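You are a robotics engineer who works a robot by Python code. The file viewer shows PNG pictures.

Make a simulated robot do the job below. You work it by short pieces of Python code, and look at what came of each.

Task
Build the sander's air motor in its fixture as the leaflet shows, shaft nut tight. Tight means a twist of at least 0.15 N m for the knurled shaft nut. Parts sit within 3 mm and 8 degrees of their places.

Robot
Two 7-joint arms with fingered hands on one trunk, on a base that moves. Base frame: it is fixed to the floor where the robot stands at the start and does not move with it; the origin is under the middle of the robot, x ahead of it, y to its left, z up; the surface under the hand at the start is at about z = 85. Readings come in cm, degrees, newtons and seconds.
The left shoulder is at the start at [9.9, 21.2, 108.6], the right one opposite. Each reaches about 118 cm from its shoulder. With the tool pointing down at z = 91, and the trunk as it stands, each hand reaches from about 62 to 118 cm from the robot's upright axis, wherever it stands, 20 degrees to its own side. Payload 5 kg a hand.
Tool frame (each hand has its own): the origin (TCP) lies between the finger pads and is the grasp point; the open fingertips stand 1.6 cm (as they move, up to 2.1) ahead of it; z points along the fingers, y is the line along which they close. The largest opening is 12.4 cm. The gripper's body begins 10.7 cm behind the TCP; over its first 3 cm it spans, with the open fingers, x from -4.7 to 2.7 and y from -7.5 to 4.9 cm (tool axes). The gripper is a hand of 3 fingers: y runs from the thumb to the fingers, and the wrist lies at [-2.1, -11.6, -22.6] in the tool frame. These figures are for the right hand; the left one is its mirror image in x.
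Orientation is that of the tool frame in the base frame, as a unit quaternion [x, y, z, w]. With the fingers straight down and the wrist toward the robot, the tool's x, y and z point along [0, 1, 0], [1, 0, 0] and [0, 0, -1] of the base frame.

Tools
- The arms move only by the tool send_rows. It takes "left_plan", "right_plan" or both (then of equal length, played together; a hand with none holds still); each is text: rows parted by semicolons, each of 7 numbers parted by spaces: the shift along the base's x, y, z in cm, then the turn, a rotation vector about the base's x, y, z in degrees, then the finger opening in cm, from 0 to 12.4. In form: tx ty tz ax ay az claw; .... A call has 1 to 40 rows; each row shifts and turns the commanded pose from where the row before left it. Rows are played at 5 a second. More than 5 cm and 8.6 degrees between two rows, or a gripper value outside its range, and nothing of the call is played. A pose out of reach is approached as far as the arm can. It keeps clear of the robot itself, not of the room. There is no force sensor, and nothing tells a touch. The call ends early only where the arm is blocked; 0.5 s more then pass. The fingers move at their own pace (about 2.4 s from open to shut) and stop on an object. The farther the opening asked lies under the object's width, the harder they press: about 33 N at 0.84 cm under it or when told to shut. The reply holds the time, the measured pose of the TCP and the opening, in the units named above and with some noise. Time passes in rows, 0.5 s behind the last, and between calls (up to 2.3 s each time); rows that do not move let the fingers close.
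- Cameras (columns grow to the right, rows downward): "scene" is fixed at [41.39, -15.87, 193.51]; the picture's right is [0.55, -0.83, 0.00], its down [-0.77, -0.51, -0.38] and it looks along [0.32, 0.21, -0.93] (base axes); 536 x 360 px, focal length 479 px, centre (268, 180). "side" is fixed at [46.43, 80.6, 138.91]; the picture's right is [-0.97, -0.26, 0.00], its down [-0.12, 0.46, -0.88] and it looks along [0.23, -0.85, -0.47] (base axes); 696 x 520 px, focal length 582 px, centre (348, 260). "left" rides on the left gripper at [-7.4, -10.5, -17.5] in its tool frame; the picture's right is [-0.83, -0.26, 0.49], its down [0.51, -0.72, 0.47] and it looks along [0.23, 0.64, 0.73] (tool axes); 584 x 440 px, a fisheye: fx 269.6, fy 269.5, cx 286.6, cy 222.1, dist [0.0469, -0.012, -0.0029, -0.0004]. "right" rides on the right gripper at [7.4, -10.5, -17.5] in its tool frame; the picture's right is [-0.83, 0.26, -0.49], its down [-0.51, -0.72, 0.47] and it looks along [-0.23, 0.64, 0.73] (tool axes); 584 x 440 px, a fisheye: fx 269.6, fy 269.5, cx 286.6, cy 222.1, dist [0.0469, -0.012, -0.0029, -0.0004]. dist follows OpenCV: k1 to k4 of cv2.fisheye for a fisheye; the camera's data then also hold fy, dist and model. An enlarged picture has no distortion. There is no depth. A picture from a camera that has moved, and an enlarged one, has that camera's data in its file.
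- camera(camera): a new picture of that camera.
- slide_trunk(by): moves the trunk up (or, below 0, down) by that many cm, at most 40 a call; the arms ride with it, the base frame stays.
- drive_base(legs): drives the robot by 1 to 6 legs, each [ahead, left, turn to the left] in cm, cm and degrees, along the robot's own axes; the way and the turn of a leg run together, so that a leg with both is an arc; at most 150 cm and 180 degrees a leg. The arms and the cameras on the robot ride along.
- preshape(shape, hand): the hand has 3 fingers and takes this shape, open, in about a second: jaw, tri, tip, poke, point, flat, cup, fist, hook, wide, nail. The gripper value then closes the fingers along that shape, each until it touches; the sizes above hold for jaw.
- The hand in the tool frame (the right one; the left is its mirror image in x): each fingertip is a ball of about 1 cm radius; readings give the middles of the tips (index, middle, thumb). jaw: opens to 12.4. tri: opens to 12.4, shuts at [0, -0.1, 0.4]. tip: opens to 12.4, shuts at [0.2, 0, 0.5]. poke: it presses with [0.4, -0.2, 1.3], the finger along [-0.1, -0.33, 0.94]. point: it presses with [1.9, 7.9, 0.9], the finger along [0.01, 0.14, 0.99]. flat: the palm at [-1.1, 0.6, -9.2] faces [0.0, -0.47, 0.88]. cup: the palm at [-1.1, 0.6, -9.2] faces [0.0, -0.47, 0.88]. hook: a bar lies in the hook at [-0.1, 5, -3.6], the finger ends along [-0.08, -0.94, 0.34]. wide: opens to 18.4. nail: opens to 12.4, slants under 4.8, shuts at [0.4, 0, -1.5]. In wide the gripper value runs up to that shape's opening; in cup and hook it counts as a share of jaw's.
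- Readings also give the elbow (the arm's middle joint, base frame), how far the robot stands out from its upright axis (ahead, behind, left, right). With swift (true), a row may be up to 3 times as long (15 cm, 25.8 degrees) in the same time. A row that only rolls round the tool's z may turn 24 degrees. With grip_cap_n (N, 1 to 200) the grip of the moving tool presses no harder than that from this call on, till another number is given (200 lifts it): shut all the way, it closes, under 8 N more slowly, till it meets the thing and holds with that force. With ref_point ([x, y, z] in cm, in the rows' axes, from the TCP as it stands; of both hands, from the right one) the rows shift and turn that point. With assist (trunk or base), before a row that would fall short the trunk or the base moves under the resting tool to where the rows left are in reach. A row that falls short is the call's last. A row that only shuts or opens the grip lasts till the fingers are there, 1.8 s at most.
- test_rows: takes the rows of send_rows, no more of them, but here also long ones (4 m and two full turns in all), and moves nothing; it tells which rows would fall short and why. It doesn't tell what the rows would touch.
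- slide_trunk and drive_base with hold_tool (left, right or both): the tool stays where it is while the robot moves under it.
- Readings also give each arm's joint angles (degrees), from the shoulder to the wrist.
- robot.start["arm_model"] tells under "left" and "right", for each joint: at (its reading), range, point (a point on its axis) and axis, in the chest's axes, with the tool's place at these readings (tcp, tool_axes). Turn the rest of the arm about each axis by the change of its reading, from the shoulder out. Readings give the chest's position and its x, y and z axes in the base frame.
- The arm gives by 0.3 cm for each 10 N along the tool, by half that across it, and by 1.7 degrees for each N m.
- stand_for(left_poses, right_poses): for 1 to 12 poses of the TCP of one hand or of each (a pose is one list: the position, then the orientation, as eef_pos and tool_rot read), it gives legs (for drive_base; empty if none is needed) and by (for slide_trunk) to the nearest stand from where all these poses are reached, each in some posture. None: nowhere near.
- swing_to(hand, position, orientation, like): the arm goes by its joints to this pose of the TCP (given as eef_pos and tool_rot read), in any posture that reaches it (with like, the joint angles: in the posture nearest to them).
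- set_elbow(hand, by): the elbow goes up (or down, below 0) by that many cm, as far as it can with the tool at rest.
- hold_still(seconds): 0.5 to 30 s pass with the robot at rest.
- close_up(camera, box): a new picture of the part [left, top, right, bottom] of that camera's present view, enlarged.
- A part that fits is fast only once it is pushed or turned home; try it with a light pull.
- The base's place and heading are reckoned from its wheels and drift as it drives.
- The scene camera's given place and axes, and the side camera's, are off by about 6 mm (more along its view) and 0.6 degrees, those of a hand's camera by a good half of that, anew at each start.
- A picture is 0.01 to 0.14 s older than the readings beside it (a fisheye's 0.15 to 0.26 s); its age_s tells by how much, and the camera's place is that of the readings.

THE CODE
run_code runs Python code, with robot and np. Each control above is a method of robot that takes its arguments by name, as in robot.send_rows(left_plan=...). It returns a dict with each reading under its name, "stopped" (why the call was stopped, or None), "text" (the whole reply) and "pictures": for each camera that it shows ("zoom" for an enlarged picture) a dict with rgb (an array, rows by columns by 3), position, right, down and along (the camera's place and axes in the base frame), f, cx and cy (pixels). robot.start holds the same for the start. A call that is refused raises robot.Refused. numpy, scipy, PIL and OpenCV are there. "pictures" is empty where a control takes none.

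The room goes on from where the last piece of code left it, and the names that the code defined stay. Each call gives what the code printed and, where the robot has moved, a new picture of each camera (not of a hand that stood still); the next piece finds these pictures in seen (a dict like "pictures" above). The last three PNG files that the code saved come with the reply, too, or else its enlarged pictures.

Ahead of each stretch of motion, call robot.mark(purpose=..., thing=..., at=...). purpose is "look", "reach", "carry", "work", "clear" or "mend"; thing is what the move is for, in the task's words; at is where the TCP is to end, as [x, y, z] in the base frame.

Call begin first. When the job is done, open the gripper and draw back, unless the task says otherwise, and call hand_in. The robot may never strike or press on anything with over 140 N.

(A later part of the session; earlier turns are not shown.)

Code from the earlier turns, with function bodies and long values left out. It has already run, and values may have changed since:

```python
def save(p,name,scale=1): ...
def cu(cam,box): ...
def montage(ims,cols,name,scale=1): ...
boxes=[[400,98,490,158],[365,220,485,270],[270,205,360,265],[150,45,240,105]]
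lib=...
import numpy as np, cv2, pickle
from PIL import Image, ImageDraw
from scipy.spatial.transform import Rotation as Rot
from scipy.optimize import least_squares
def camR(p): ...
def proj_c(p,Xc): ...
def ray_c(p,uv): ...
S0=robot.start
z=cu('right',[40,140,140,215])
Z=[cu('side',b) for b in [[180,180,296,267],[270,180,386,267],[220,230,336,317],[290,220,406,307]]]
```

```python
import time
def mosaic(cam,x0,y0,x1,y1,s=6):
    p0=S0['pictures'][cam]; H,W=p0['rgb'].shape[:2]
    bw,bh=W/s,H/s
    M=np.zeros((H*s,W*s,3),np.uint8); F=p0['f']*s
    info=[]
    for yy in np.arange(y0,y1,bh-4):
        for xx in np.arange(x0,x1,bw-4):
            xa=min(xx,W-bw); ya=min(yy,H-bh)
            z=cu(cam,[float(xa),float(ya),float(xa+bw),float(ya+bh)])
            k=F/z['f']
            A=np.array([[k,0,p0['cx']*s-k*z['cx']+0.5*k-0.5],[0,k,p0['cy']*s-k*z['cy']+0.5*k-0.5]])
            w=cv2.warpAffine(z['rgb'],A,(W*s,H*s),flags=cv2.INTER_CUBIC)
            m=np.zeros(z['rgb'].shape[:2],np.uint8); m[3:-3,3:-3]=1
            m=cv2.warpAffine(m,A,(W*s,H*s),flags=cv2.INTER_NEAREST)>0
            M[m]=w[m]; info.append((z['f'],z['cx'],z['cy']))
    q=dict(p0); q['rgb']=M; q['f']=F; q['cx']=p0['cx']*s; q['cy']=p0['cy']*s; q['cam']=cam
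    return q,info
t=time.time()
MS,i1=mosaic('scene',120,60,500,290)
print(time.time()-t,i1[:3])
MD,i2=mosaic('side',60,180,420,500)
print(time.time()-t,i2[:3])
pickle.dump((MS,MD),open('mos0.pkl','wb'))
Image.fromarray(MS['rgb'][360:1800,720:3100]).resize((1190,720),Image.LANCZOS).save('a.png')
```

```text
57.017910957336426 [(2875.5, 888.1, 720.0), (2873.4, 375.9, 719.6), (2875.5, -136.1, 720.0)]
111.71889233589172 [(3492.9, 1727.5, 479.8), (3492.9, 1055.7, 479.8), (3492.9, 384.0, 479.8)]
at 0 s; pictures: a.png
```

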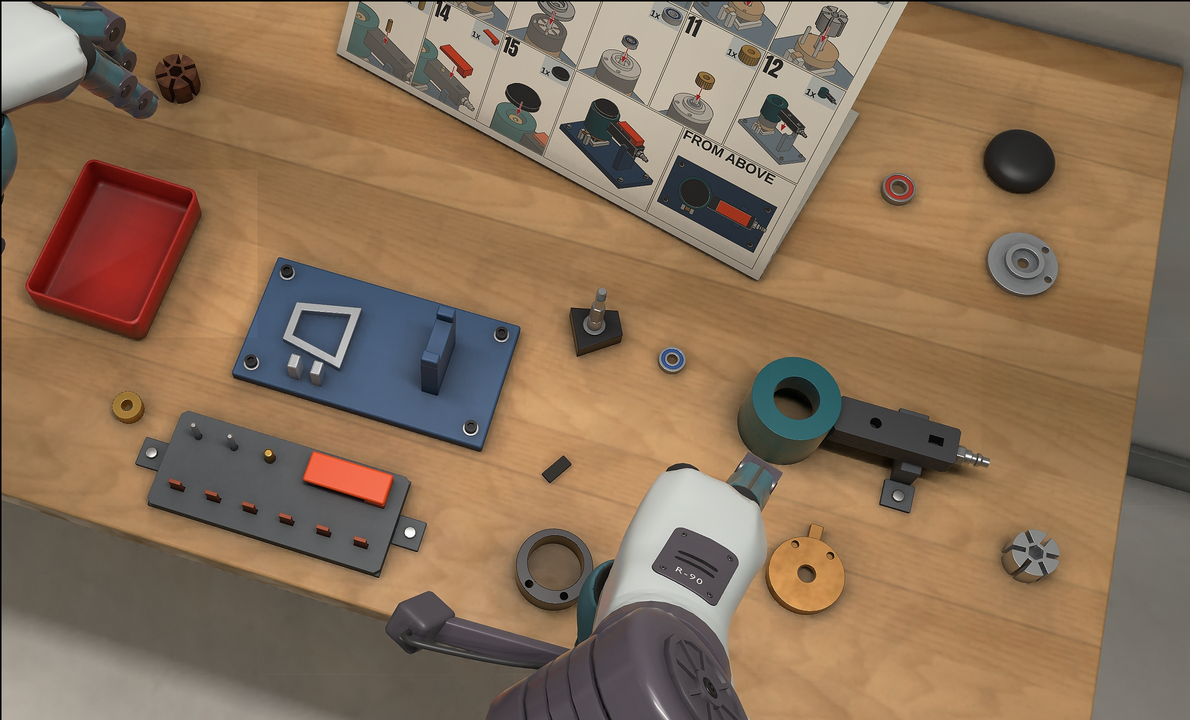

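```python
lib1 = r'''
def wray(p,uv):
    R=p.get('R') if p.get('R') is not None else camR(p)
    return np.array(p.get('t',p['position']),float), (ray_c(p,uv)@R.T)
def wproj(p,X):
    R=p.get('R') if p.get('R') is not None else camR(p)
    return proj_c(p,(np.atleast_2d(X)-p.get('t',p['position']))@R)
def onz(p,uv,z):
    o,d=wray(p,uv); s=(z-o[2])/d[:,2]; X=o+d*s[:,None]
    return X[0] if len(X)==1 else X
def tri(obs):
    A=np.zeros((3,3)); b=np.zeros(3); L=[]
    for p,uv in obs:
        o,d=wray(p,uv); d=d[0]; P=np.eye(3)-np.outer(d,d); A+=P; b+=P@o; L.append((o,P))
    X=np.linalg.solve(A,b)
    return X,[float(np.linalg.norm(P@(X-o))) for o,P in L]
'''
open('lib1.py','w').write(lib1); exec(lib1)
def sc(u,v,c,s=5.955): return np.array([c[0]+(u/1.8-268)/s, c[1]+(v/1.8-180)/s])*6
def sd(u,v,c,s): return np.array([c[0]+(u/1.4-348)/s, c[1]+(v/1.4-260)/s])*6
c1=(235,170);c2=(275,185);c3=(200,215);c4=(235,225);c5=(330,175);c6=(405,203.5);c7=(445,128);c8=(425,245);c9=(315,235)
d1=((278,330),520/120); d2=((378,367.5),520/135); d3=((238,223.5),5.977); d4=((328,223.5),5.977); d5=((278,273.5),5.977); d6=((348,263.5),5.977)
C={
'B1':(sc(275,109,c1),sd(270,610,*d1)),
'B2':(sc(147,431,c1),sd(637,607,*d1)),
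'B3':(sc(613,819-648,c2),sd(365,180,*d1)),
'B4':(sc(503,1153-648,c2),sd(670,179,*d1)),
'nest_o1':(sc(310,226,c1),sd(388,560,*d1)),
'nest_o2':(sc(261,352,c1),sd(535,560,*d1)),
'nest_o3':(sc(465,461,c1),sd(594,426,*d1)),
'nest_o4':(sc(543,246,c1),sd(368,428,*d1)),
'post1':(sc(300,434,c1),sd(631,445,*d1)),
'post2':(sc(381,457,c1),sd(634,398,*d1)),
'pin1':(sc(315,181,c3),sd(358,1091-728,*d2)),
'pin2':(sc(445,221,c3),sd(354,1017-728,*d2)),
'valve':(sc(582,280,c3),sd(351,987-728,*d2)),
'nut':(sc(78,108,c3),sd(332,1351-728,*d2)),
'vane1':(sc(249,382,c3),sd(531,1120-728,*d2)),
'vane6':(sc(536,1128-648,c4),sd(492,791-728,*d2)),
'shafttop':(sc(381,135,c5),sd(198,149,*d5)),
'blue':(sc(633,374,c5),sd(287,304,*d5)),
'housing':(sc(295,868-648,c6,536/100),sd(767,331,*d3)),
'valvehole':(sc(549,947-648,c6,536/100),sd(792,241,*d3)),
'leverhole':(sc(743,1003-648,c6,536/100),sd(808,170,*d3)),
'front':(sc(192,1021-648,c8,536/120),sd(507,1155-728,*d4)),
'rotor':(sc(807,966-648,c8,536/120),sd(279,872-728,*d4)),
'rear':(sc(661,526,c7),sd(99,249,*d3)),
'cylh1':(sc(282,534,c9),sd(677,1173-728,*d6)),
'cylh2':(sc(407,577,c9),sd(676,1111-728,*d6)),
}
P0={}
for k,(a,b) in C.items():
    X,e=tri([(MS,a),(MD,b)]); P0[k]=X; print(k,X,np.round(e,2))
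print('red',onz(MS,sc(209,265,c7),85.8),'cap',onz(MS,sc(641,168,c7),86.5))
```

```text
B1 [76.929 23.018 87.5  ] [0.12 0.12]
B2 [68.91  20.759 87.48 ] [0.11 0.11]
B3 [81.937  5.409 87.492] [0.1 0.1]
B4 [73.931  3.152 87.438] [0.09 0.09]
nest_o1 [75.006 20.646 87.497] [0.09 0.09]
nest_o2 [71.802 19.743 87.487] [0.17 0.17]
nest_o3 [72.201 14.43  87.462] [0.14 0.14]
nest_o4 [77.482 15.956 87.483] [0.12 0.12]
post1 [70.196 17.284 89.304] [0.14 0.14]
post2 [70.732 15.49  89.304] [0.14 0.14]
pin1 [61.627 20.636 89.354] [0.1 0.1]
pin2 [62.453 17.765 89.347] [0.09 0.09]
valve [63.263 14.904 88.067] [0.09 0.09]
nut [60.615 26.96  86.783] [0.09 0.09]
vane1 [57.441 19.415 88.343] [0.07 0.07]
vane6 [61.541  5.044 88.316] [0.07 0.07]
shafttop [86.563 -0.43  93.656] [0.13 0.13]
blue [87.997 -7.079 86.272] [0.09 0.09]
housing [ 88.105 -16.996  91.521] [0.12 0.12]
valvehole [ 89.795 -22.913  91.178] [0.11 0.11]
leverhole [ 91.063 -27.328  91.168] [0.1 0.1]
front [ 78.193 -24.356  86.825] [0.08 0.08]
rotor [ 88.716 -37.92   87.947] [0.07 0.07]
rear [111.441 -26.998  86.832] [0.04 0.04]
cylh1 [65.711 -7.356 87.88 ] [0.08 0.08]
cylh2 [ 66.358 -10.012  87.881] [0.1 0.1]
red [112.583 -15.191  85.8  ] cap [120.161 -22.607  86.5  ]
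at 0 s; pictures: none, as the robot has not moved
```

```python
lib2 = r'''
def Rz(a): return Rot.from_euler('z',a,degrees=True).as_matrix()
RDOWN=np.array([[0,1,0],[1,0,0],[0,0,-1.]]).T
def Rtool(yaw,pitch=0,roll=0):
    # yaw about base z; pitch: about tool x (positive: fingers point forward, toward +y of the tool); roll about tool y
    return Rz(yaw)@RDOWN@Rot.from_euler('x',-pitch,degrees=True).as_matrix()@Rot.from_euler('y',roll,degrees=True).as_matrix()
def rodr(a,t):
    K=np.array([[0,-a[2],a[1]],[a[2],0,-a[0]],[-a[1],a[0],0]])
    return np.eye(3)+np.sin(t)*K+(1-np.cos(t))*K@K
class Arm:
    def __init__(s,m):
        s.at=np.array(m['at']); s.rng=np.array(m['range']); s.pt=np.array(m['point']); s.ax=np.array(m['axis']); s.ax/=np.linalg.norm(s.ax,axis=1)[:,None]
        s.tcp=np.array(m['tcp']); u,_,vt=np.linalg.svd(np.array(m['tool_axes']).T); s.R=u@vt
    def fk(s,q,chest):
        cp,cR=chest; R=cR.copy(); t=cp.copy(); pts=[];axs=[]
        for i in range(7):
            pts.append(R@s.pt[i]+t); axs.append(R@s.ax[i])
            Ri=rodr(s.ax[i],np.radians(q[i]-s.at[i])); t=t+R@(s.pt[i]-Ri@s.pt[i]); R=R@Ri
        return R@s.tcp+t,R@s.R,np.array(pts),np.array(axs)
    def ik(s,p,R,q0,chest,it=80,margin=1.0):
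        q=np.clip(np.array(q0,float),s.rng[:,0]+margin,s.rng[:,1]-margin)
        for k in range(it):
            pp,RR,pts,axs=s.fk(q,chest)
            e=np.r_[p-pp,20*Rot.from_matrix(R@RR.T).as_rotvec()]
            if np.linalg.norm(e)<0.02: break
            J=np.r_[np.cross(axs,pp-pts).T,20*axs.T]
            act=np.ones(7)
            for j in range(4):
                Ja=J*act; dq=np.degrees(Ja.T@np.linalg.solve(Ja@Ja.T+2*np.eye(6),e))
                m=np.abs(dq).max(); dq=dq*min(1,15/max(m,1e-9))
                bad=((q<=s.rng[:,0]+margin+1e-6)&(dq<0))|((q>=s.rng[:,1]-margin-1e-6)&(dq>0))
                if not bad.any(): break
                act[bad]=0
            q=np.clip(q+dq,s.rng[:,0]+margin,s.rng[:,1]-margin)
        return q,float(np.linalg.norm(e))
def chest_of(r):
    u,_,vt=np.linalg.svd(np.array(r['chest axes']).T); return np.array(r['chest position'],float),u@vt
'''
open('lib2.py','w').write(lib2); exec(lib2)
ARM={h:Arm(S0['arm_model'][h]) for h in ['left','right']}
ch=chest_of(S0)
for h in ARM:
    p,R,pts,_=ARM[h].fk(S0[h+'_joint angles'],ch); print(p,S0[h+'_eef_pos'],pts[3],S0[h+'_elbow'],pts[5]); print(R)
def yawrange(h,p,ch,pitch=0,q0=None):
    A=ARM[h]; q=np.array(S0[h+'_joint angles'] if q0 is None else q0); out={}
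    y0=np.degrees(np.arctan2(p[1],p[0]))//10*10
    # go there
    ps=np.array(S0[h+'_eef_pos'])
    for s in np.linspace(0,1,8): q,e=A.ik(ps+(p-ps)*s,Rtool(y0*s,pitch*s),q,ch)
    for sg in (1,-1):
        qq=q.copy()
        for y in np.arange(y0,y0+sg*200,sg*10):
            qq,e=A.ik(p,Rtool(y,pitch),qq,ch); out[int(y)]=e
    return ''.join('#' if out.get(y,9)<0.1 else '.' if y else '0' for y in range(-180,181,10))
print(' '*22+''.join('|' if y%90==0 else ' ' for y in range(-180,181,10)))
T={'fix':[74.3,17.7,91],'vane1':[57.4,19.4,88.5],'vane6':[61.5,5,88.5],'pin1':[61.6,20.6,89],'nut':[60.6,27,87],'shaft':[86.5,-.4,88],'front':[78,-24,87],'rotor':[88.7,-38,87],'rear':[111.4,-27,87],'red':[112.6,-15,87],'cap':[120,-22.6,87],'cyl':[68,-8,87],'hous':[88,-17,90]}
for k,p in T.items():
    for h in ARM:
        print('%-8s %-12s'%(k,h),yawrange(h,np.array(p,float),ch))
```

```text
[ 63.716  27.49  117.31 ] [63.7, 27.45, 117.32] [ 40.207  58.414 108.369] [40.23, 58.36, 108.16] [ 52.158  29.633 139.87 ]
[[ 0.001  1.    -0.001]
 [ 1.    -0.001  0.   ]
 [ 0.    -0.001 -1.   ]]
[ 62.831 -15.163 111.916] [62.83, -15.24, 112.09] [ 45.989 -52.733 108.376] [46.01, -52.83, 108.53] [ 51.208 -17.295 134.447]
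[[ 0.001  1.     0.001]
 [ 1.    -0.001  0.001]
 [ 0.001  0.001 -1.   ]]
                      |        |        |        |        |
fix      left         ################################.....
fix      right        #########################............
vane1    left         ##################0.#######..........
vane1    right        ###########################..........
vane6    left         ############################.........
vane6    right        ##########################...........
pin1     left         ############################.........
pin1     right        ###########################..####....
nut      left         .############################........
nut      right        .##########################...#####..
shaft    left         #################################....
shaft    right        #..####################..............
front    left         .###########################.........
front    right        ######################...............
rotor    left         ..........#########..................
rotor    right        ..##################.................
rear     left         ..................0..................
rear     right        .............######..................
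red      left         ..................0..................
red      right        ...............####..................
cap      left         ..................0..................
cap      right        ..................0..................
cyl      left         ###############################......
cyl      right        ########################.............
hous     left         ......######################.........
hous     right        ######################...............
at 0 s; pictures: none, as the robot has not moved
```

```python
Z=[cu('side',[200,80,340,200]),cu('right',[230,290,350,410]),cu('right',[270,160,380,260]),cu('left',[200,160,320,260])]
montage([z['rgb'] for z in Z],2,'a.png',1.0)
```

```text
at 0 s; pictures: a.png
```

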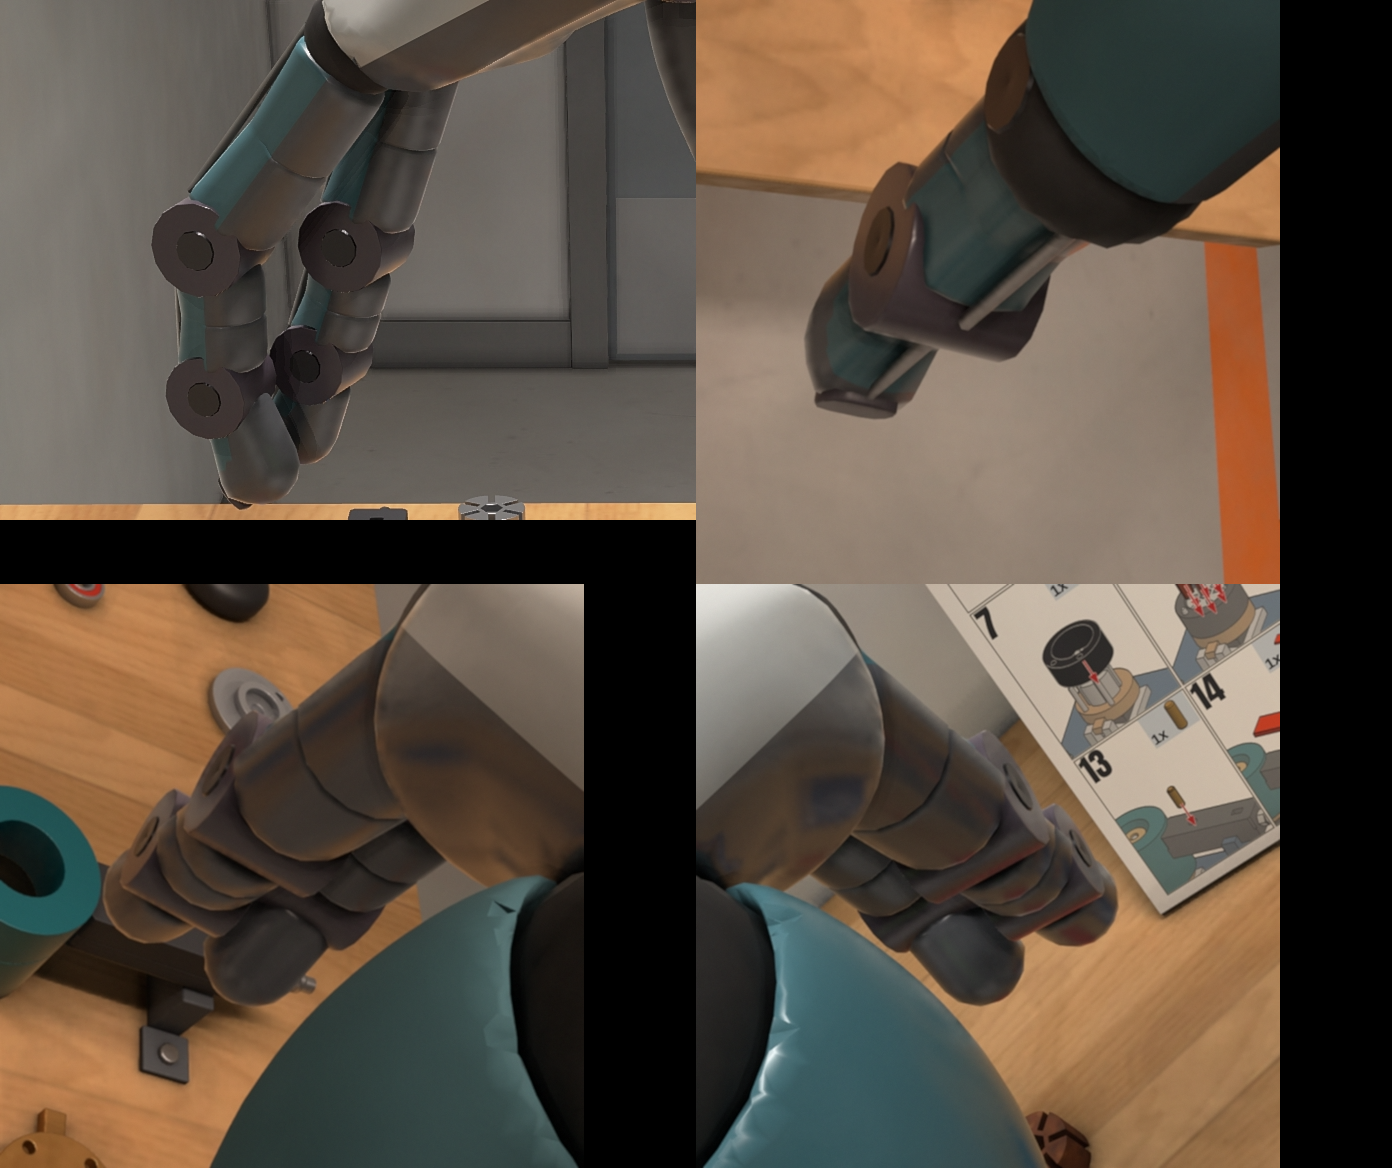

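```python
for i in range(3):
    r=robot.camera(camera='right'); p=r['pictures']['right']; print(r['text'],p['position'],p['right'].tolist(),p['along'].tolist())
r=robot.test_rows(right_plan='0 0 1 0 0 0 12'); print(r)
for i in range(4):
    r=robot.hold_still(seconds=0.5)
    print(r['t'],r['right_eef_pos'],r['right_tool_rot'],r['right_joint angles'],r['chest position'],r['robot x, y, heading'],r['left_eef_pos'])
    p=robot.camera(camera='right')['pictures']['right']; print('   ',p['position'],p['right'].tolist(),p['along'].tolist())
```

```text
taken [ 52.26  -7.87 129.36] [0.2603, -0.8303, 0.4928] [0.6416, -0.2327, -0.7309]
taken [ 52.26  -7.87 129.36] [0.2603, -0.8303, 0.4928] [0.6416, -0.2327, -0.7309]
taken [ 52.26  -7.87 129.36] [0.2603, -0.8303, 0.4928] [0.6416, -0.2327, -0.7309]
{'stopped': None, 'text': 'every row is in reach\nright fingertips at the last pose, as now bent (base frame): [[69.9, -14.3, 112.5], [70.0, -16.8, 112.4], [55.6, -15.2, 112.7]]', 'every row is in reach': '', 'right fingertips at the last pose, as now bent (base frame)': [[69.9, -14.3, 112.5], [70.0, -16.8, 112.4], [55.6, -15.2, 112.7]], 'pictures': {}}
0.5 [62.83, -15.23, 112.08] [0.707, 0.708, 0.0, 0.0] [121.8, 44.4, -46.3, 125.1, -108.0, 115.0, -114.4] [8.29, 0.05, 109.76] [0.06, 0.16, -0.3] [63.7, 27.45, 117.31]
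    [ 52.26  -7.86 129.35] [0.2604, -0.8302, 0.4928] [0.6416, -0.2327, -0.7309]
1.0 [62.83, -15.24, 112.09] [0.707, 0.708, 0.0, 0.0] [121.9, 44.4, -46.3, 125.1, -108.0, 115.0, -114.4] [8.29, 0.05, 109.76] [0.06, 0.16, -0.3] [63.7, 27.45, 117.32]
    [ 52.26  -7.87 129.36] [0.2603, -0.8303, 0.4928] [0.6416, -0.2327, -0.7309]
1.5 [62.83, -15.24, 112.09] [0.707, 0.708, 0.0, 0.0] [121.9, 44.4, -46.3, 125.1, -108.0, 115.0, -114.4] [8.29, 0.05, 109.76] [0.06, 0.16, -0.3] [63.7, 27.45, 117.32]
    [ 52.26  -7.87 129.36] [0.2603, -0.8303, 0.4928] [0.6416, -0.2327, -0.7308]
2.0 [62.83, -15.24, 112.09] [0.707, 0.708, 0.0, 0.0] [121.9, 44.4, -46.3, 125.1, -108.0, 115.0, -114.4] [8.29, 0.05, 109.76] [0.06, 0.16, -0.3] [63.7, 27.45, 117.32]
    [ 52.26  -7.87 129.36] [0.2603, -0.8303, 0.4928] [0.6416, -0.2327, -0.7308]
at 2 s; pictures: scene, side
```

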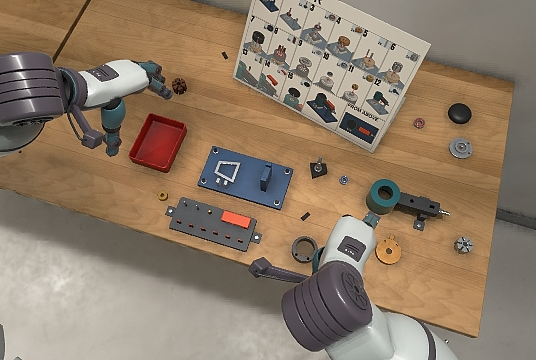

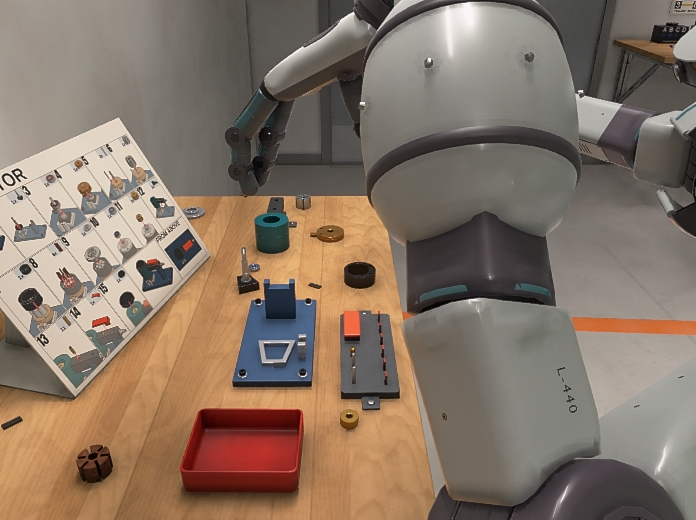

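```python
lib3 = r'''
CAL={c:np.zeros(6) for c in ['scene','side','left','right']}
def setcal(p,cal=None):
    c=(CAL if cal is None else cal)[p['cam']]; R0=camR(p)
    p['R']=R0@Rot.from_rotvec(np.radians(c[3:])).as_matrix(); p['t']=np.array(p['position'])+R0@c[:3]
    return p
def full(cam):
    p=dict(robot.camera(camera=cam)['pictures'][cam]); p['cam']=cam; return setcal(p)
def look(cam,X,zoom=6,p=None):
    if p is None: p=full(cam) if cam in('left','right') else setcal(dict(S0['pictures'][cam],cam=cam))
    H,W=p['rgb'].shape[:2]; uv=wproj(p,X)[0]
    if cam in('left','right'):
        d=ray_c(p,uv)[0]; bw=bh=W/zoom*d[2]**2
    else: bw,bh=W/zoom,H/zoom
    b=[uv[0]-bw/2,uv[1]-bh/2,uv[0]+bw/2,uv[1]+bh/2]
    b=[max(b[0],0),max(b[1],0),min(b[2],W),min(b[3],H)]
    z=dict(robot.close_up(camera=cam,box=[float(round(v,2)) for v in b])['pictures']['zoom']); z['cam']=cam
    return setcal(z)
def circ(c,r,n=48,a0=0,a1=360,R=None):
    a=np.radians(np.linspace(a0,a1,n)); P=np.c_[r*np.cos(a),r*np.sin(a),0*a]
    return np.array(c)+(P if R is None else P@R.T)
def seg(a,b,n=12,m=0.0):
    s=np.linspace(m,1-m,n)[:,None]; return np.array(a)*(1-s)+np.array(b)*s
def draw(p,curves=(),X=None,half=None,scale=2,pts=(),ticks=False,gain=1.0,cols=None):
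    img=p['rgb']; H,W=img.shape[:2]
    if X is None: x0,y0,x1,y1=0,0,W,H
    else:
        uv=wproj(p,X)[0] if len(X)==3 else X
        hw,hh=(half,half) if np.isscalar(half) else half
        x0,y0=int(uv[0]-hw),int(uv[1]-hh); x1,y1=x0+2*hw,y0+2*hh
    im=Image.fromarray(img).crop((x0,y0,x1,y1)); im=im.resize((int(im.width*scale),int(im.height*scale)),Image.BICUBIC)
    a=np.array(im)
    if gain!=1: a=(255*(a/255.)**(1/gain)).astype(np.uint8)
    a=np.ascontiguousarray(a)
    for k,c in enumerate(curves):
        u=(wproj(p,c)-[x0,y0])*scale-0.5
        col=(0,255,0) if cols is None else cols[k]
        for q in u:
            if np.all(np.abs(q)<1e4): cv2.circle(a,(int(round(q[0]*16)),int(round(q[1]*16))),12,col,-1,cv2.LINE_AA,4)
    for q in pts:
        q=(np.array(q)-[x0,y0])*scale-0.5; cv2.circle(a,(int(round(q[0]*16)),int(round(q[1]*16))),12,(255,0,255),-1,cv2.LINE_AA,4)
    if ticks:
        st=ticks
        for x in range((x0//st+1)*st,x1,st):
            cv2.line(a,(int((x-x0)*scale),0),(int((x-x0)*scale),8),(255,255,0),1); cv2.putText(a,str(x),(int((x-x0)*scale)-14,20),0,0.35,(255,255,0),1)
        for y in range((y0//st+1)*st,y1,st):
            cv2.line(a,(0,int((y-y0)*scale)),(8,int((y-y0)*scale)),(255,255,0),1); cv2.putText(a,str(y),(10,int((y-y0)*scale)+4),0,0.35,(255,255,0),1)
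    return a
def _smooth(p):
    if 'sm' not in p: p['sm']=cv2.GaussianBlur(np.sqrt(p['rgb'].astype(np.float32)*255),(0,0),0.8)
    return p['sm']
def edges(p,c,rad,sign=0,thr=2.0):
    # c: 3D polyline; returns idx, measured uv, normals, strength. sign>0: brighter along normal
    u=wproj(p,c); t=np.gradient(u,axis=0); t/=np.maximum(np.linalg.norm(t,axis=1),1e-9)[:,None]; n=np.c_[t[:,1],-t[:,0]]
    H,W=p['rgb'].shape[:2]; ok=(u[:,0]>rad+3)&(u[:,0]<W-rad-3)&(u[:,1]>rad+3)&(u[:,1]<H-rad-3)
    s=np.arange(-rad-1,rad+1.01,0.5); im=_smooth(p); prof=0
    for w in (-1.5,0,1.5):
        G=(u[:,None,:]+s[None,:,None]*n[:,None,:]+w*t[:,None,:]-0.5).astype(np.float32)
        prof=prof+cv2.remap(im,G[...,0],G[...,1],cv2.INTER_LINEAR,borderMode=cv2.BORDER_REPLICATE)/3
    d=(prof[:,2:]-prof[:,:-2]); g=np.linalg.norm(d,axis=2)/np.sqrt(3); ss=s[1:-1]
    if sign: g=g*(np.sign(d.sum(2))==sign)
    pk=(g[:,1:-1]>=g[:,:-2])&(g[:,1:-1]>=g[:,2:])
    sc_=g[:,1:-1]*pk*np.exp(-0.5*(ss[1:-1]/(0.9*rad))**2)
    j=sc_.argmax(1)+1; i=np.arange(len(u)); a,b,cc=g[i,j-1],g[i,j],g[i,j+1]
    off=ss[j]+0.5*0.5*(a-cc)/np.minimum(a-2*b+cc,-1e-6)
    ok&=(b>thr)&(sc_.max(1)>0)
    return np.where(ok)[0],(u+off[:,None]*n)[ok],n[ok],b[ok]
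def fit(model,x0,views,rads=(8,5,3,2),free=None,prior=None,verbose=True,thr=2.0):
    # model(x,view)-> list of polylines ; x0 dict
    keys=[k for k in x0 if free is None or k in free]; x=dict(x0)
    for rad in rads:
        E=[[edges(p,c,rad,thr=thr) for c in model(x,p)] for p in views]
        def res(v):
            y=dict(x); y.update(zip(keys,v)); out=[]
            for p,e in zip(views,E):
                for c,(i,m,n,b) in zip(model(y,p),e):
                    if len(i): out.append(((wproj(p,c[i])-m)*n).sum(1))
            if prior: out.append(np.array([(y[k]-m)/s for k,(m,s) in prior.items()]))
            return np.concatenate(out)
        sol=least_squares(res,[x[k] for k in keys],loss='cauchy',f_scale=max(0.5,rad/4),x_scale='jac',diff_step=None)
        x.update(zip(keys,sol.x))
    r=sol.fun
    if verbose:
        try: sd=np.sqrt(np.diag(np.linalg.inv(sol.jac.T@sol.jac)))*0.7
        except Exception: sd=np.zeros(len(keys))
        print(' '.join('%s=%.3f(%.3f)'%(k,x[k],s) for k,s in zip(keys,sd)),'| n',len(r),'med %.2f'%np.median(np.abs(r)))
    return x,[[m for e in Ev for m in e[1]] for Ev in E]
'''
open('lib3.py','w').write(lib3); exec(lib3)
for p in (MS,MD): setcal(p)
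HV={}
for h in ['left','right']:
    pf=full(h)
    HV[h]=[look(h,X,6,pf) for X in ([74,19,87],[77,8,87],[60.5,20,87],[63,9,87],[87,-3,88],[68,-8,87],[84,-20,88])]
    print([round(z['f']) for z in HV[h]])
montage([z['rgb'] for z in HV['left'][:4]+HV['right'][:4]],4,'a.png',0.6)
```

```text
[1590, 1625, 1616, 1586, 1584, 1657, 1558]
[1590, 1600, 1684, 1627, 1590, 1588, 1582]
at 2 s; pictures: a.png
```

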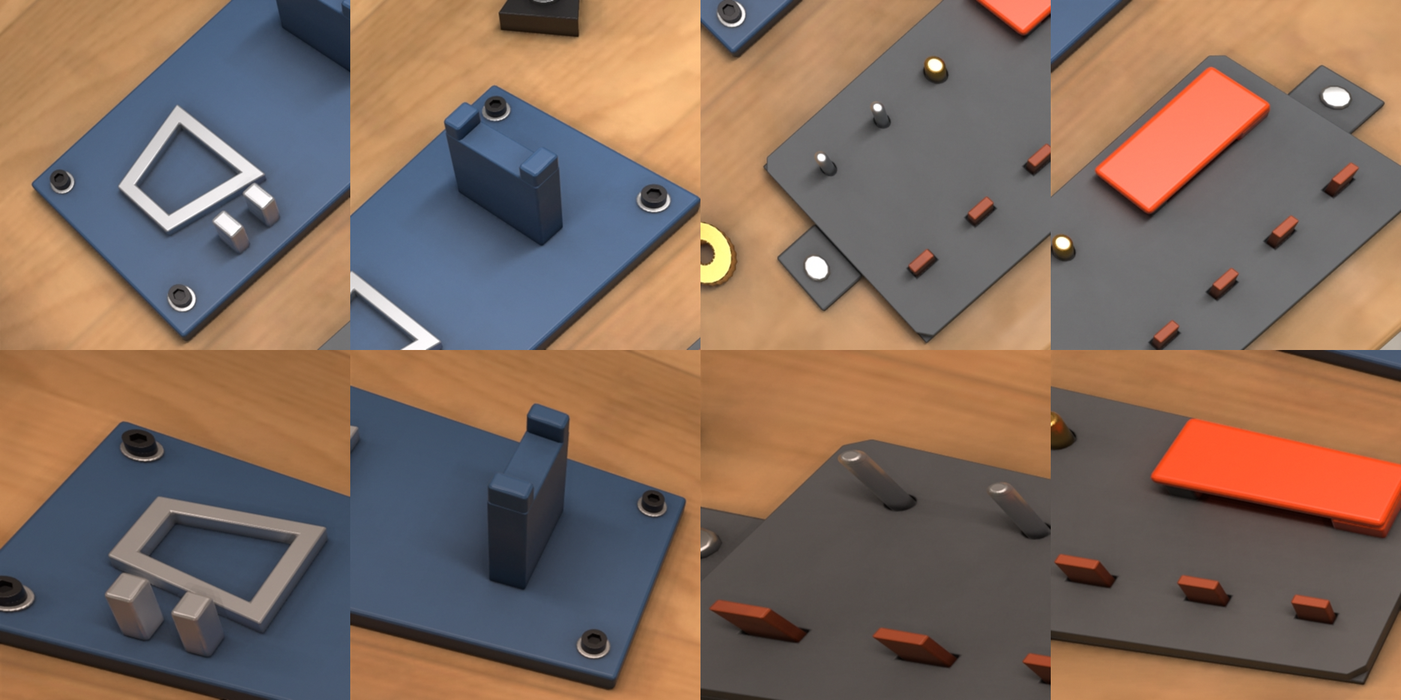

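```python
OBS=[]
for k,(a,b) in C.items(): OBS+= [(k,MS,a),(k,MD,b)]
def addm(h,i,d):
    for k,(u,v) in d.items(): OBS.append((k,HV[h][i],np.array([u/0.6-584*i,v/0.6-(584 if h=='right' else 0)])))
addm('left',0,dict(B1=(61,179),B2=(180,294),nest_o1=(118,186),nest_o2=(167,231),nest_o3=(265,175),nest_o4=(177,105),post1=(226,224),post2=(258,196)))
addm('left',1,dict(B3=(495,104),B4=(655,194)))
addm('left',2,dict(pin1=(822,157),pin2=(877,107),valve=(935,66),vane1=(921,259)))
addm('left',3,dict(vane6=(1346,173)))
addm('right',0,dict(B1=(137,438),B2=(6,589),nest_o1=(158,496),nest_o2=(108,554),nest_o3=(261,623),nest_o4=(327,527),post1=(126,587),post2=(194,607)))
addm('right',1,dict(B3=(653,499),B4=(594,640)))
addm('right',2,dict(pin1=(851,457),pin2=(1000,489),vane1=(744,607)))
addm('right',3,dict(vane6=(1310,600)))
cams=['scene','side','left','right']
SIG={'scene':np.array([.5,.5,.9,.5,.5,.5]),'side':np.array([.5,.5,.9,.5,.5,.5]),'left':np.array([.25,.25,.4,.3,.3,.3]),'right':np.array([.25,.25,.4,.3,.3,.3])}
def pba(OBS,P0,extra=None):
    names=sorted({o[0] for o in OBS}); views={id(o[1]):o[1] for o in OBS}
    def unpack(v): return {c:v[6*i:6*i+6] for i,c in enumerate(cams)},{n:v[24+3*i:27+3*i] for i,n in enumerate(names)}
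    def res(v):
        cal,P=unpack(v)
        for p in views.values(): setcal(p,cal)
        r=[wproj(p,P[k])[0]-uv for k,p,uv in OBS]
        r+= [cal[c]/SIG[c] for c in cams]
        if extra: r.append(extra(P))
        return np.concatenate(r)
    s=least_squares(res,np.concatenate([CAL[c] for c in cams]+[P0[n] for n in names]),loss='soft_l1',f_scale=2)
    cal,P=unpack(s.x); res(s.x)
    return cal,P,s
ex=lambda P:np.array([P['B1'][2]-P['B2'][2],P['B1'][2]-P['B3'][2],P['B1'][2]-P['B4'][2],P['vane1'][2]-P['vane6'][2]])/0.03
cal,P1,s=pba(OBS,P0,ex)
CAL.update(cal); print(cal); print('rms',np.sqrt(np.mean(s.fun[:2*len(OBS)]**2)))
for k in P1: print(k,P1[k])
for h in HV:
    for p in HV[h]: setcal(p)
```

```text
{'scene': array([-0.137,  0.662,  0.141,  0.05 , -0.15 , -0.18 ]), 'side': array([ 0.012,  0.11 , -0.983, -0.341,  0.11 , -0.585]), 'left': array([ 0.081, -0.213,  0.085,  0.276,  0.056, -0.21 ]), 'right': array([-0.096, -0.08 , -0.123, -0.376,  0.184, -0.293])}
rms 0.6758647455682826
B1 [76.535 23.393 86.607]
B2 [68.489 20.996 86.603]
B3 [81.656  5.693 86.591]
B4 [73.563  3.348 86.603]
blue [87.796 -6.855 85.286]
cylh1 [65.308 -7.257 87.146]
cylh2 [65.963 -9.92  87.143]
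front [ 77.937 -24.274  85.947]
housing [ 87.951 -16.837  90.58 ]
leverhole [ 90.966 -27.223  90.179]
nest_o1 [74.643 20.982 86.644]
nest_o2 [71.407 20.053 86.674]
nest_o3 [71.808 14.712 86.64 ]
nest_o4 [77.16  16.264 86.602]
nut [60.082 27.211 85.983]
pin1 [61.115 20.837 88.625]
pin2 [61.975 17.95  88.6  ]
post1 [69.796 17.566 88.511]
post2 [70.354 15.693 88.442]
rear [111.565 -26.834  85.575]
rotor [ 88.608 -37.885  86.943]
shafttop [86.368 -0.172 92.765]
valve [62.773 15.079 87.304]
valvehole [ 89.672 -22.785  90.208]
vane1 [56.929 19.565 87.607]
vane6 [61.055  5.193 87.616]
at 2 s; pictures: none, as the robot has not moved
```

```python
th=np.degrees(np.arctan2(*(P1['B1']+P1['B3']-P1['B2']-P1['B4'])[[1,0]])); th2=np.degrees(np.arctan2(*(P1['B1']+P1['B2']-P1['B3']-P1['B4'])[[1,0]]))-90
print(th,th2)
FY=th2; RF=Rz(FY)
O=np.array([73.8,18.0,0])
def loc(X): return (np.array(X)-O)@RF
for k in ['B1','B2','B3','B4','nest_o1','nest_o2','nest_o3','nest_o4','post1','post2','pin1','pin2','valve','vane1','vane6']: print(k,loc(P1[k]))
for uv in [(328,252),(297,343),(448,422),(503,268)]: print('in',loc(onz(MS,sc(*uv,c1),86.62)))
def T2(a,b): 
    X,e=tri([(MS,a),(MD,b)]); return X,np.round(e,2)
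print('plate corner',loc(T2(sc(247,65,c1),sd(211,675,*d1))[0]),loc(T2(sc(80,478,c1),sd(692,675,*d1))[0]),loc(T2(sc(83,493,c1),sd(691,703,*d1))[0]))
print('shaft base top',T2(sc(271,192,c5),sd(160,478,*d5)),T2(sc(297,339,c5),sd(331,439,*d5)),T2(sc(439,203,c5),sd(143,391,*d5)))
print('shaft base bot',T2(sc(293,365,c5),sd(334,500,*d5)))
print('old vane',T2(sc(356,172,c9),sd(852,470,*d5)),T2(sc(405,76,c9),sd(740,459,*d5)))
print('rest top',loc(T2(sc(787,417,c1),sd(572,66,*d1))[0]),loc(T2(sc(843,259,c1),sd(418,66,*d1))[0]))
print('rest bottom',loc(T2(sc(755,542,c1),sd(595,295,*d1))[0]))
print('lever',[loc(T2(sc(u,v-648,c4),sd(a,b-728,*d2))[0]) for u,v,a,b in [(371,818,304,918),(333,913,392,918),(621,1007,385,789),(655,908,303,789)]])
```

```text
16.376167944845275 16.089644531432754
B1 [ 4.122  4.424 86.607]
B2 [-4.273  4.35  86.603]
B3 [  4.138 -14.002  86.591]
B4 [ -4.288 -14.012  86.603]
nest_o1 [ 1.636  2.632 86.644]
nest_o2 [-1.73   2.636 86.674]
nest_o3 [-2.825 -2.607 86.64 ]
nest_o4 [ 2.747 -2.6   86.602]
post1 [-3.967  0.693 88.511]
post2 [-3.95  -1.261 88.442]
pin1 [-11.402   6.241  88.625]
pin2 [-11.376   3.229  88.6  ]
valve [-11.404   0.249  87.304]
vane1 [-15.777   6.179  87.607]
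vane6 [-15.795  -8.773  87.616]
in [ 1.098  2.014 86.62 ]
in [-1.232  1.922 86.62 ]
in [-2.026 -1.961 86.62 ]
in [ 1.92  -1.907 86.62 ]
plate corner [ 5.386  5.633 85.74 ] [-5.53   5.672 85.738] [-5.533  5.697 84.914]
shaft base top (array([86.72 ,  2.212, 86.168]), array([0., 0.])) (array([83.913, -0.201, 86.204]), array([0.02, 0.02])) (array([88.634, -1.114, 86.099]), array([0.01, 0.01]))
shaft base bot (array([83.949, -0.23 , 84.661]), array([0.01, 0.01]))
old vane (array([73.568, -4.091, 84.885]), array([0.01, 0.01])) (array([76.026, -3.821, 84.915]), array([0.01, 0.01]))
rest top [-2.006 -9.983 92.645] [  1.913 -10.008  92.61 ]
rest bottom [-2.453 -9.32  85.955]
lever [array([-10.18 ,  -3.09 ,  87.162]), array([-12.563,  -3.03 ,  87.229]), array([-12.631,  -9.609,  87.156]), array([-10.241,  -9.613,  87.136])]
at 2 s; pictures: none, as the robot has not moved
```

```python
lib4 = r'''
def azim(p,c):
    d=p['t']-np.array(c); return np.degrees(np.arctan2(d[1],d[0]))
def front(p,c,r,w=80,n=30): a=azim(p,c); return circ(c,r,n,a-w,a+w)
def back(p,c,r,w=80,n=30): a=azim(p,c)+180; return circ(c,r,n,a-w,a+w)
def sil(p,c0,c1,r,n=12):
    c0=np.array(c0,float);c1=np.array(c1,float); ax=(c1-c0)/np.linalg.norm(c1-c0); d=p['t']-c0; d=d-ax*(d@ax); L=np.linalg.norm(d); d/=L; s=np.cross(ax,d)
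    k=r/L; return [seg(c0+r*(k*d+sg*np.sqrt(1-k*k)*s),c1+r*(k*d+sg*np.sqrt(1-k*k)*s),n) for sg in (1,-1)]
def frame(x,y,yaw):
    R=Rz(yaw); o=np.array([x,y,0.]); return lambda P: np.array(P,float)@R.T+o
def poly(P,n=12,m=0.12): return [seg(P[i],P[(i+1)%len(P)],n,m) for i in range(len(P))]
def rect(cx,cy,a,b,z): return [(cx-a,cy-b,z),(cx+a,cy-b,z),(cx+a,cy+b,z),(cx-a,cy+b,z)]
def faredges(p,P,n=12,m=0.12,near=False):
    # edges of a horizontal convex polygon that face away from the camera (silhouette edges of a top face)
    P=np.array(P,float); c=P.mean(0); out=[]
    for i in range(len(P)):
        a,b=P[i],P[(i+1)%len(P)]; nn=np.cross(b-a,[0,0,1.]); nn*=np.sign(nn@((a+b)/2-c))
        if ((p.get('t0',p['position'])-a)@nn<0)!=near: out.append(seg(a,b,n,m))
    return out
'''
open('lib4.py','w').write(lib4); exec(lib4)
def m_fix(x,p):
    F=frame(x['fx'],x['fy'],x['fa']); out=[]
    zp=x['zp']
    for sx in(1,-1):
        for yy in (x['by1'],x['by2']):
            c=F([sx*x['bx'],yy,zp+x['wh']])
            out.append(front(p,c,x['wr'],85,24))
    o=F([(-x['o1'],x['ol'],x['zn']),(x['o1'],x['ol'],x['zn']),(x['o2'],-x['ol'],x['zn']),(-x['o2'],-x['ol'],x['zn'])])
    i=F([(-x['i1'],x['il'],x['zn']),(x['i1'],x['il'],x['zn']),(x['i2'],-x['il'],x['zn']),(-x['i2'],-x['il'],x['zn'])])
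    out+=faredges(p,o,16)+faredges(p,i,14,near=True)
    pl=F(rect(0,(x['by1']+x['by2'])/2,x['pa'],x['pb'],zp))
    out+=faredges(p,pl,40,0.05)
    return out
xf=dict(fx=73.75,fy=18.0,fa=16.09,zp=85.88,bx=4.2,by1=4.39,by2=-14.0,wh=0.05,wr=0.6,o1=1.68,o2=2.79,ol=2.62,i1=1.16,i2=1.98,il=1.96,zn=86.63,pa=5.47,pb=10.45)
V0=[MS,MD,HV['left'][0],HV['left'][1],HV['right'][0],HV['right'][1]]
xf,E=fit(m_fix,xf,V0,rads=(4,3,2))
montage([draw(p,m_fix(xf,p),X=[73.7,17.5,86.5],half=(230,200),scale=1.5) for p in (MS,MD,V0[2],V0[4])],2,'a.png')
```

```text
fx=73.734(0.003) fy=18.001(0.002) fa=16.066(0.012) zp=85.680(0.012) bx=4.203(0.003) by1=4.412(0.004) by2=-14.035(0.004) wh=0.253(0.014) wr=0.613(0.003) o1=1.672(0.013) o2=2.773(0.013) ol=2.610(0.004) i1=1.145(0.007) i2=1.966(0.007) il=1.961(0.004) zn=86.633(0.006) pa=5.505(0.006) pb=10.527(0.006) | n 914 med 0.21
at 2 s; pictures: a.png
```

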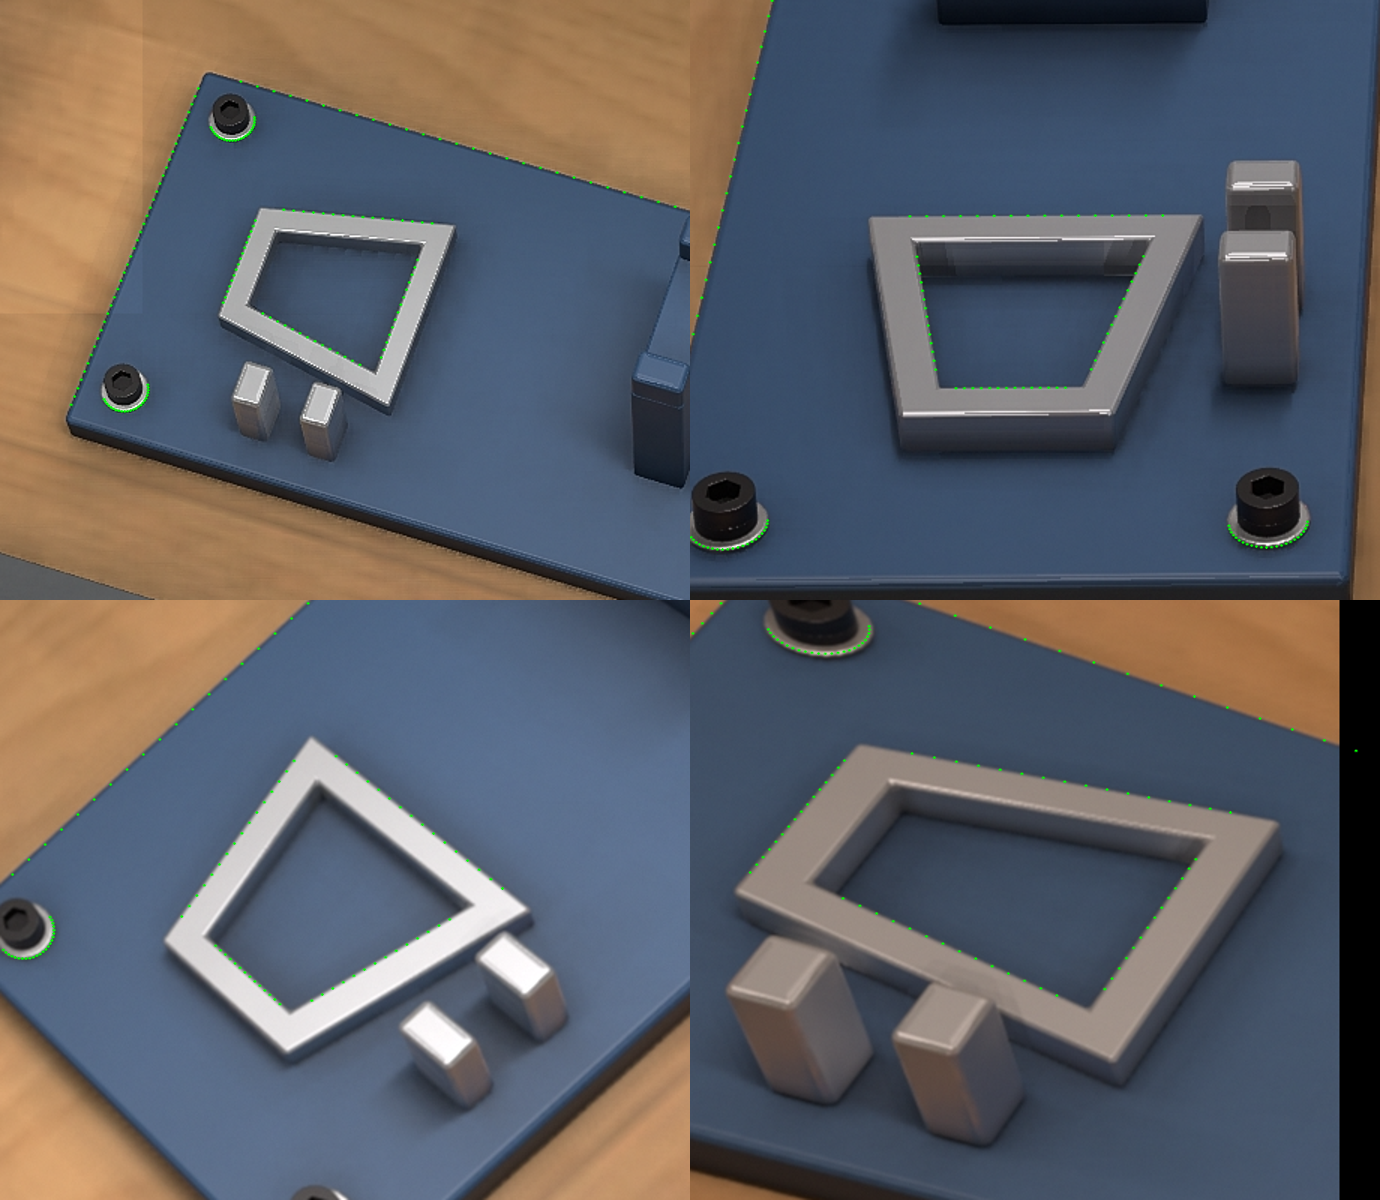

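```python
ZT=84.68
def m_shaft(x,p):
    F=frame(x['x'],x['y'],x['a']); z0=x['z0']
    q=lambda z:F([(-x['w1'],x['l1'],z),(x['w1'],x['l1'],z),(x['w2'],-x['l2'],z),(-x['w2'],-x['l2'],z)])
    out=faredges(p,q(z0+x['h']),14)+faredges(p,q(z0),14,near=True)
    c=lambda z:F([0,0,z0+z])
    out+=[front(p,c(x['h']),x['rc'],90,20)]
    out+=sil(p,c(6.2),c(7.8),x['r3'])+sil(p,c(2.0),c(2.9),x['r1'],6)
    out+=[back(p,c(x['top']),x['r3']-0.06,60,8)]
    return out
c4_=onz(MS,sc(456,287,c5),86.17); print(c4_)
wide=(np.array([86.72,2.212])+[83.913,-0.201])/2; nar=(np.array([88.634,-1.114])+c4_[:2])/2
ang=np.degrees(np.arctan2(*(nar-wide)[::-1]))-90; print(ang,np.linalg.norm(nar-wide))
xs=dict(x=86.37,y=-0.2,a=ang,z0=ZT,w1=1.08,w2=1.86,l1=2.2,l2=1.6,h=1.5,rc=0.88,r3=0.4,r1=0.55,top=8.1)
Vs=[MS,MD,HV['left'][4],HV['right'][4]]
xs,E=fit(m_shaft,xs,Vs,rads=(5,3,2))
montage([draw(p,m_shaft(xs,p),X=[86.4,-.2,88],half=(130,190),scale=1.5 if p is not MS else 1.5) for p in Vs],4,'a.png')
```

```text
[87.034 -2.519 86.17 ]
-138.26382883032855 3.7816614453606787
x=86.404(0.004) y=-0.204(0.004) a=-138.714(0.201) z0=84.599(0.010) w1=1.094(0.010) w2=1.877(0.011) l1=2.186(0.009) l2=1.561(0.009) h=1.562(0.016) rc=0.877(0.007) r3=0.390(0.003) r1=0.604(0.008) top=8.181(0.017) | n 445 med 0.34
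at 2 s; pictures: a.png
```

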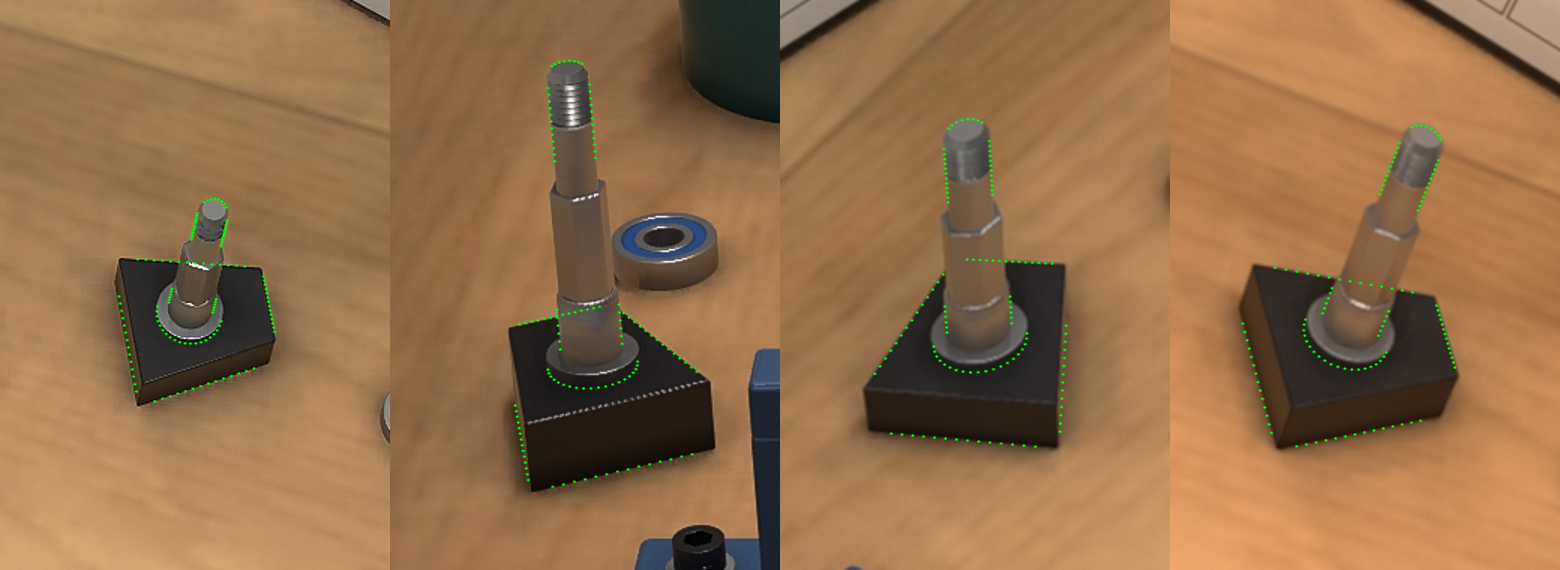

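```python
def holes(x,F,z):
    return [circ(F([-x['hr']*np.cos(np.radians(x['ha'])),s*x['hr']*np.sin(np.radians(x['ha'])),z]),x['hh'],16) for s in(1,-1)]
def m_front(x,p):
    F=frame(x['x'],x['y'],x['a']); z0=x['z0']; zt=z0+x['h']
    return [back(p,F([0,0,zt]),x['r'],85,40),front(p,F([0,0,z0]),x['r'],70,30),circ(F([0,0,zt]),x['ri'],30)]+holes(x,F,zt)+faredges(p,F(rect(-x['tl']+0.45,0,0.45,x['tw'],z0+x['th'])),8)[0:4]
h1=onz(MS,sc(161,942-648,c8,536/120),85.95);h2=onz(MS,sc(255,973-648,c8,536/120),85.95); cfr=P1['front']; d=(h1+h2)/2-cfr
print(h1-cfr,h2-cfr,onz(MS,sc(222,892-648,c8,536/120),85.6)-cfr,onz(MS,sc(293,1030-648,c8,536/120),85.95)-cfr)
xfr=dict(x=cfr[0],y=cfr[1],a=np.degrees(np.arctan2(-d[1],-d[0])),z0=ZT,h=1.27,r=2.9,ri=0.68,hr=2.4,ha=35,hh=0.28,tl=4.15,tw=0.48,th=0.8)
Vfr=[MS,MD,look('left',cfr),look('right',cfr)]
xfr,E=fit(m_front,xfr,Vfr,rads=(6,4,2))
def m_cyl(x,p):
    F=frame(x['x'],x['y'],x['a']); z0=x['z0']; zt=z0+x['h']
    return [back(p,F([0,0,zt]),x['r'],85,40),front(p,F([0,0,z0]),x['r'],70,30),circ(F([x['e'],0,zt]),x['ri'],50)]+holes(x,F,zt)
cc=onz(MS,sc(373,471,c9),87.14); d=(P1['cylh1']+P1['cylh2'])/2-cc
xcy=dict(x=cc[0],y=cc[1],a=np.degrees(np.arctan2(-d[1],-d[0])),z0=ZT,h=2.46,r=2.9,ri=2.1,e=0.25,hr=2.4,ha=35,hh=0.3)
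Vcy=[MS,MD,HV['left'][5],HV['right'][5]]
xcy,E=fit(m_cyl,xcy,Vcy,rads=(6,4,2))
montage([draw(p,m_front(xfr,p),X=[xfr['x'],xfr['y'],85.5],half=(150,130),scale=1.25) for p in Vfr]+[draw(p,m_cyl(xcy,p),X=[xcy['x'],xcy['y'],86],half=(150,130),scale=1.25,gain=1.5) for p in Vcy],4,'a.png')
```

```text
[1.549 1.828 0.003] [ 2.23  -0.831  0.003] [ 3.953  1.051 -0.347] [ 1.358 -2.501  0.003]
x=77.939(0.006) y=-24.238(0.008) a=-165.346(0.170) z0=84.658(0.012) h=1.256(0.013) r=2.870(0.005) ri=0.682(0.006) hr=2.390(0.007) ha=34.826(0.164) hh=0.265(0.005) tl=4.196(0.009) tw=0.471(0.018) th=0.672(0.018) | n 498 med 0.53
x=67.550(0.003) y=-8.134(0.003) a=13.917(0.141) z0=84.727(0.007) h=2.358(0.008) r=2.897(0.003) ri=2.121(0.003) e=0.280(0.005) hr=2.376(0.006) ha=35.143(0.144) hh=0.293(0.004) | n 586 med 0.45
at 2 s; pictures: a.png
```

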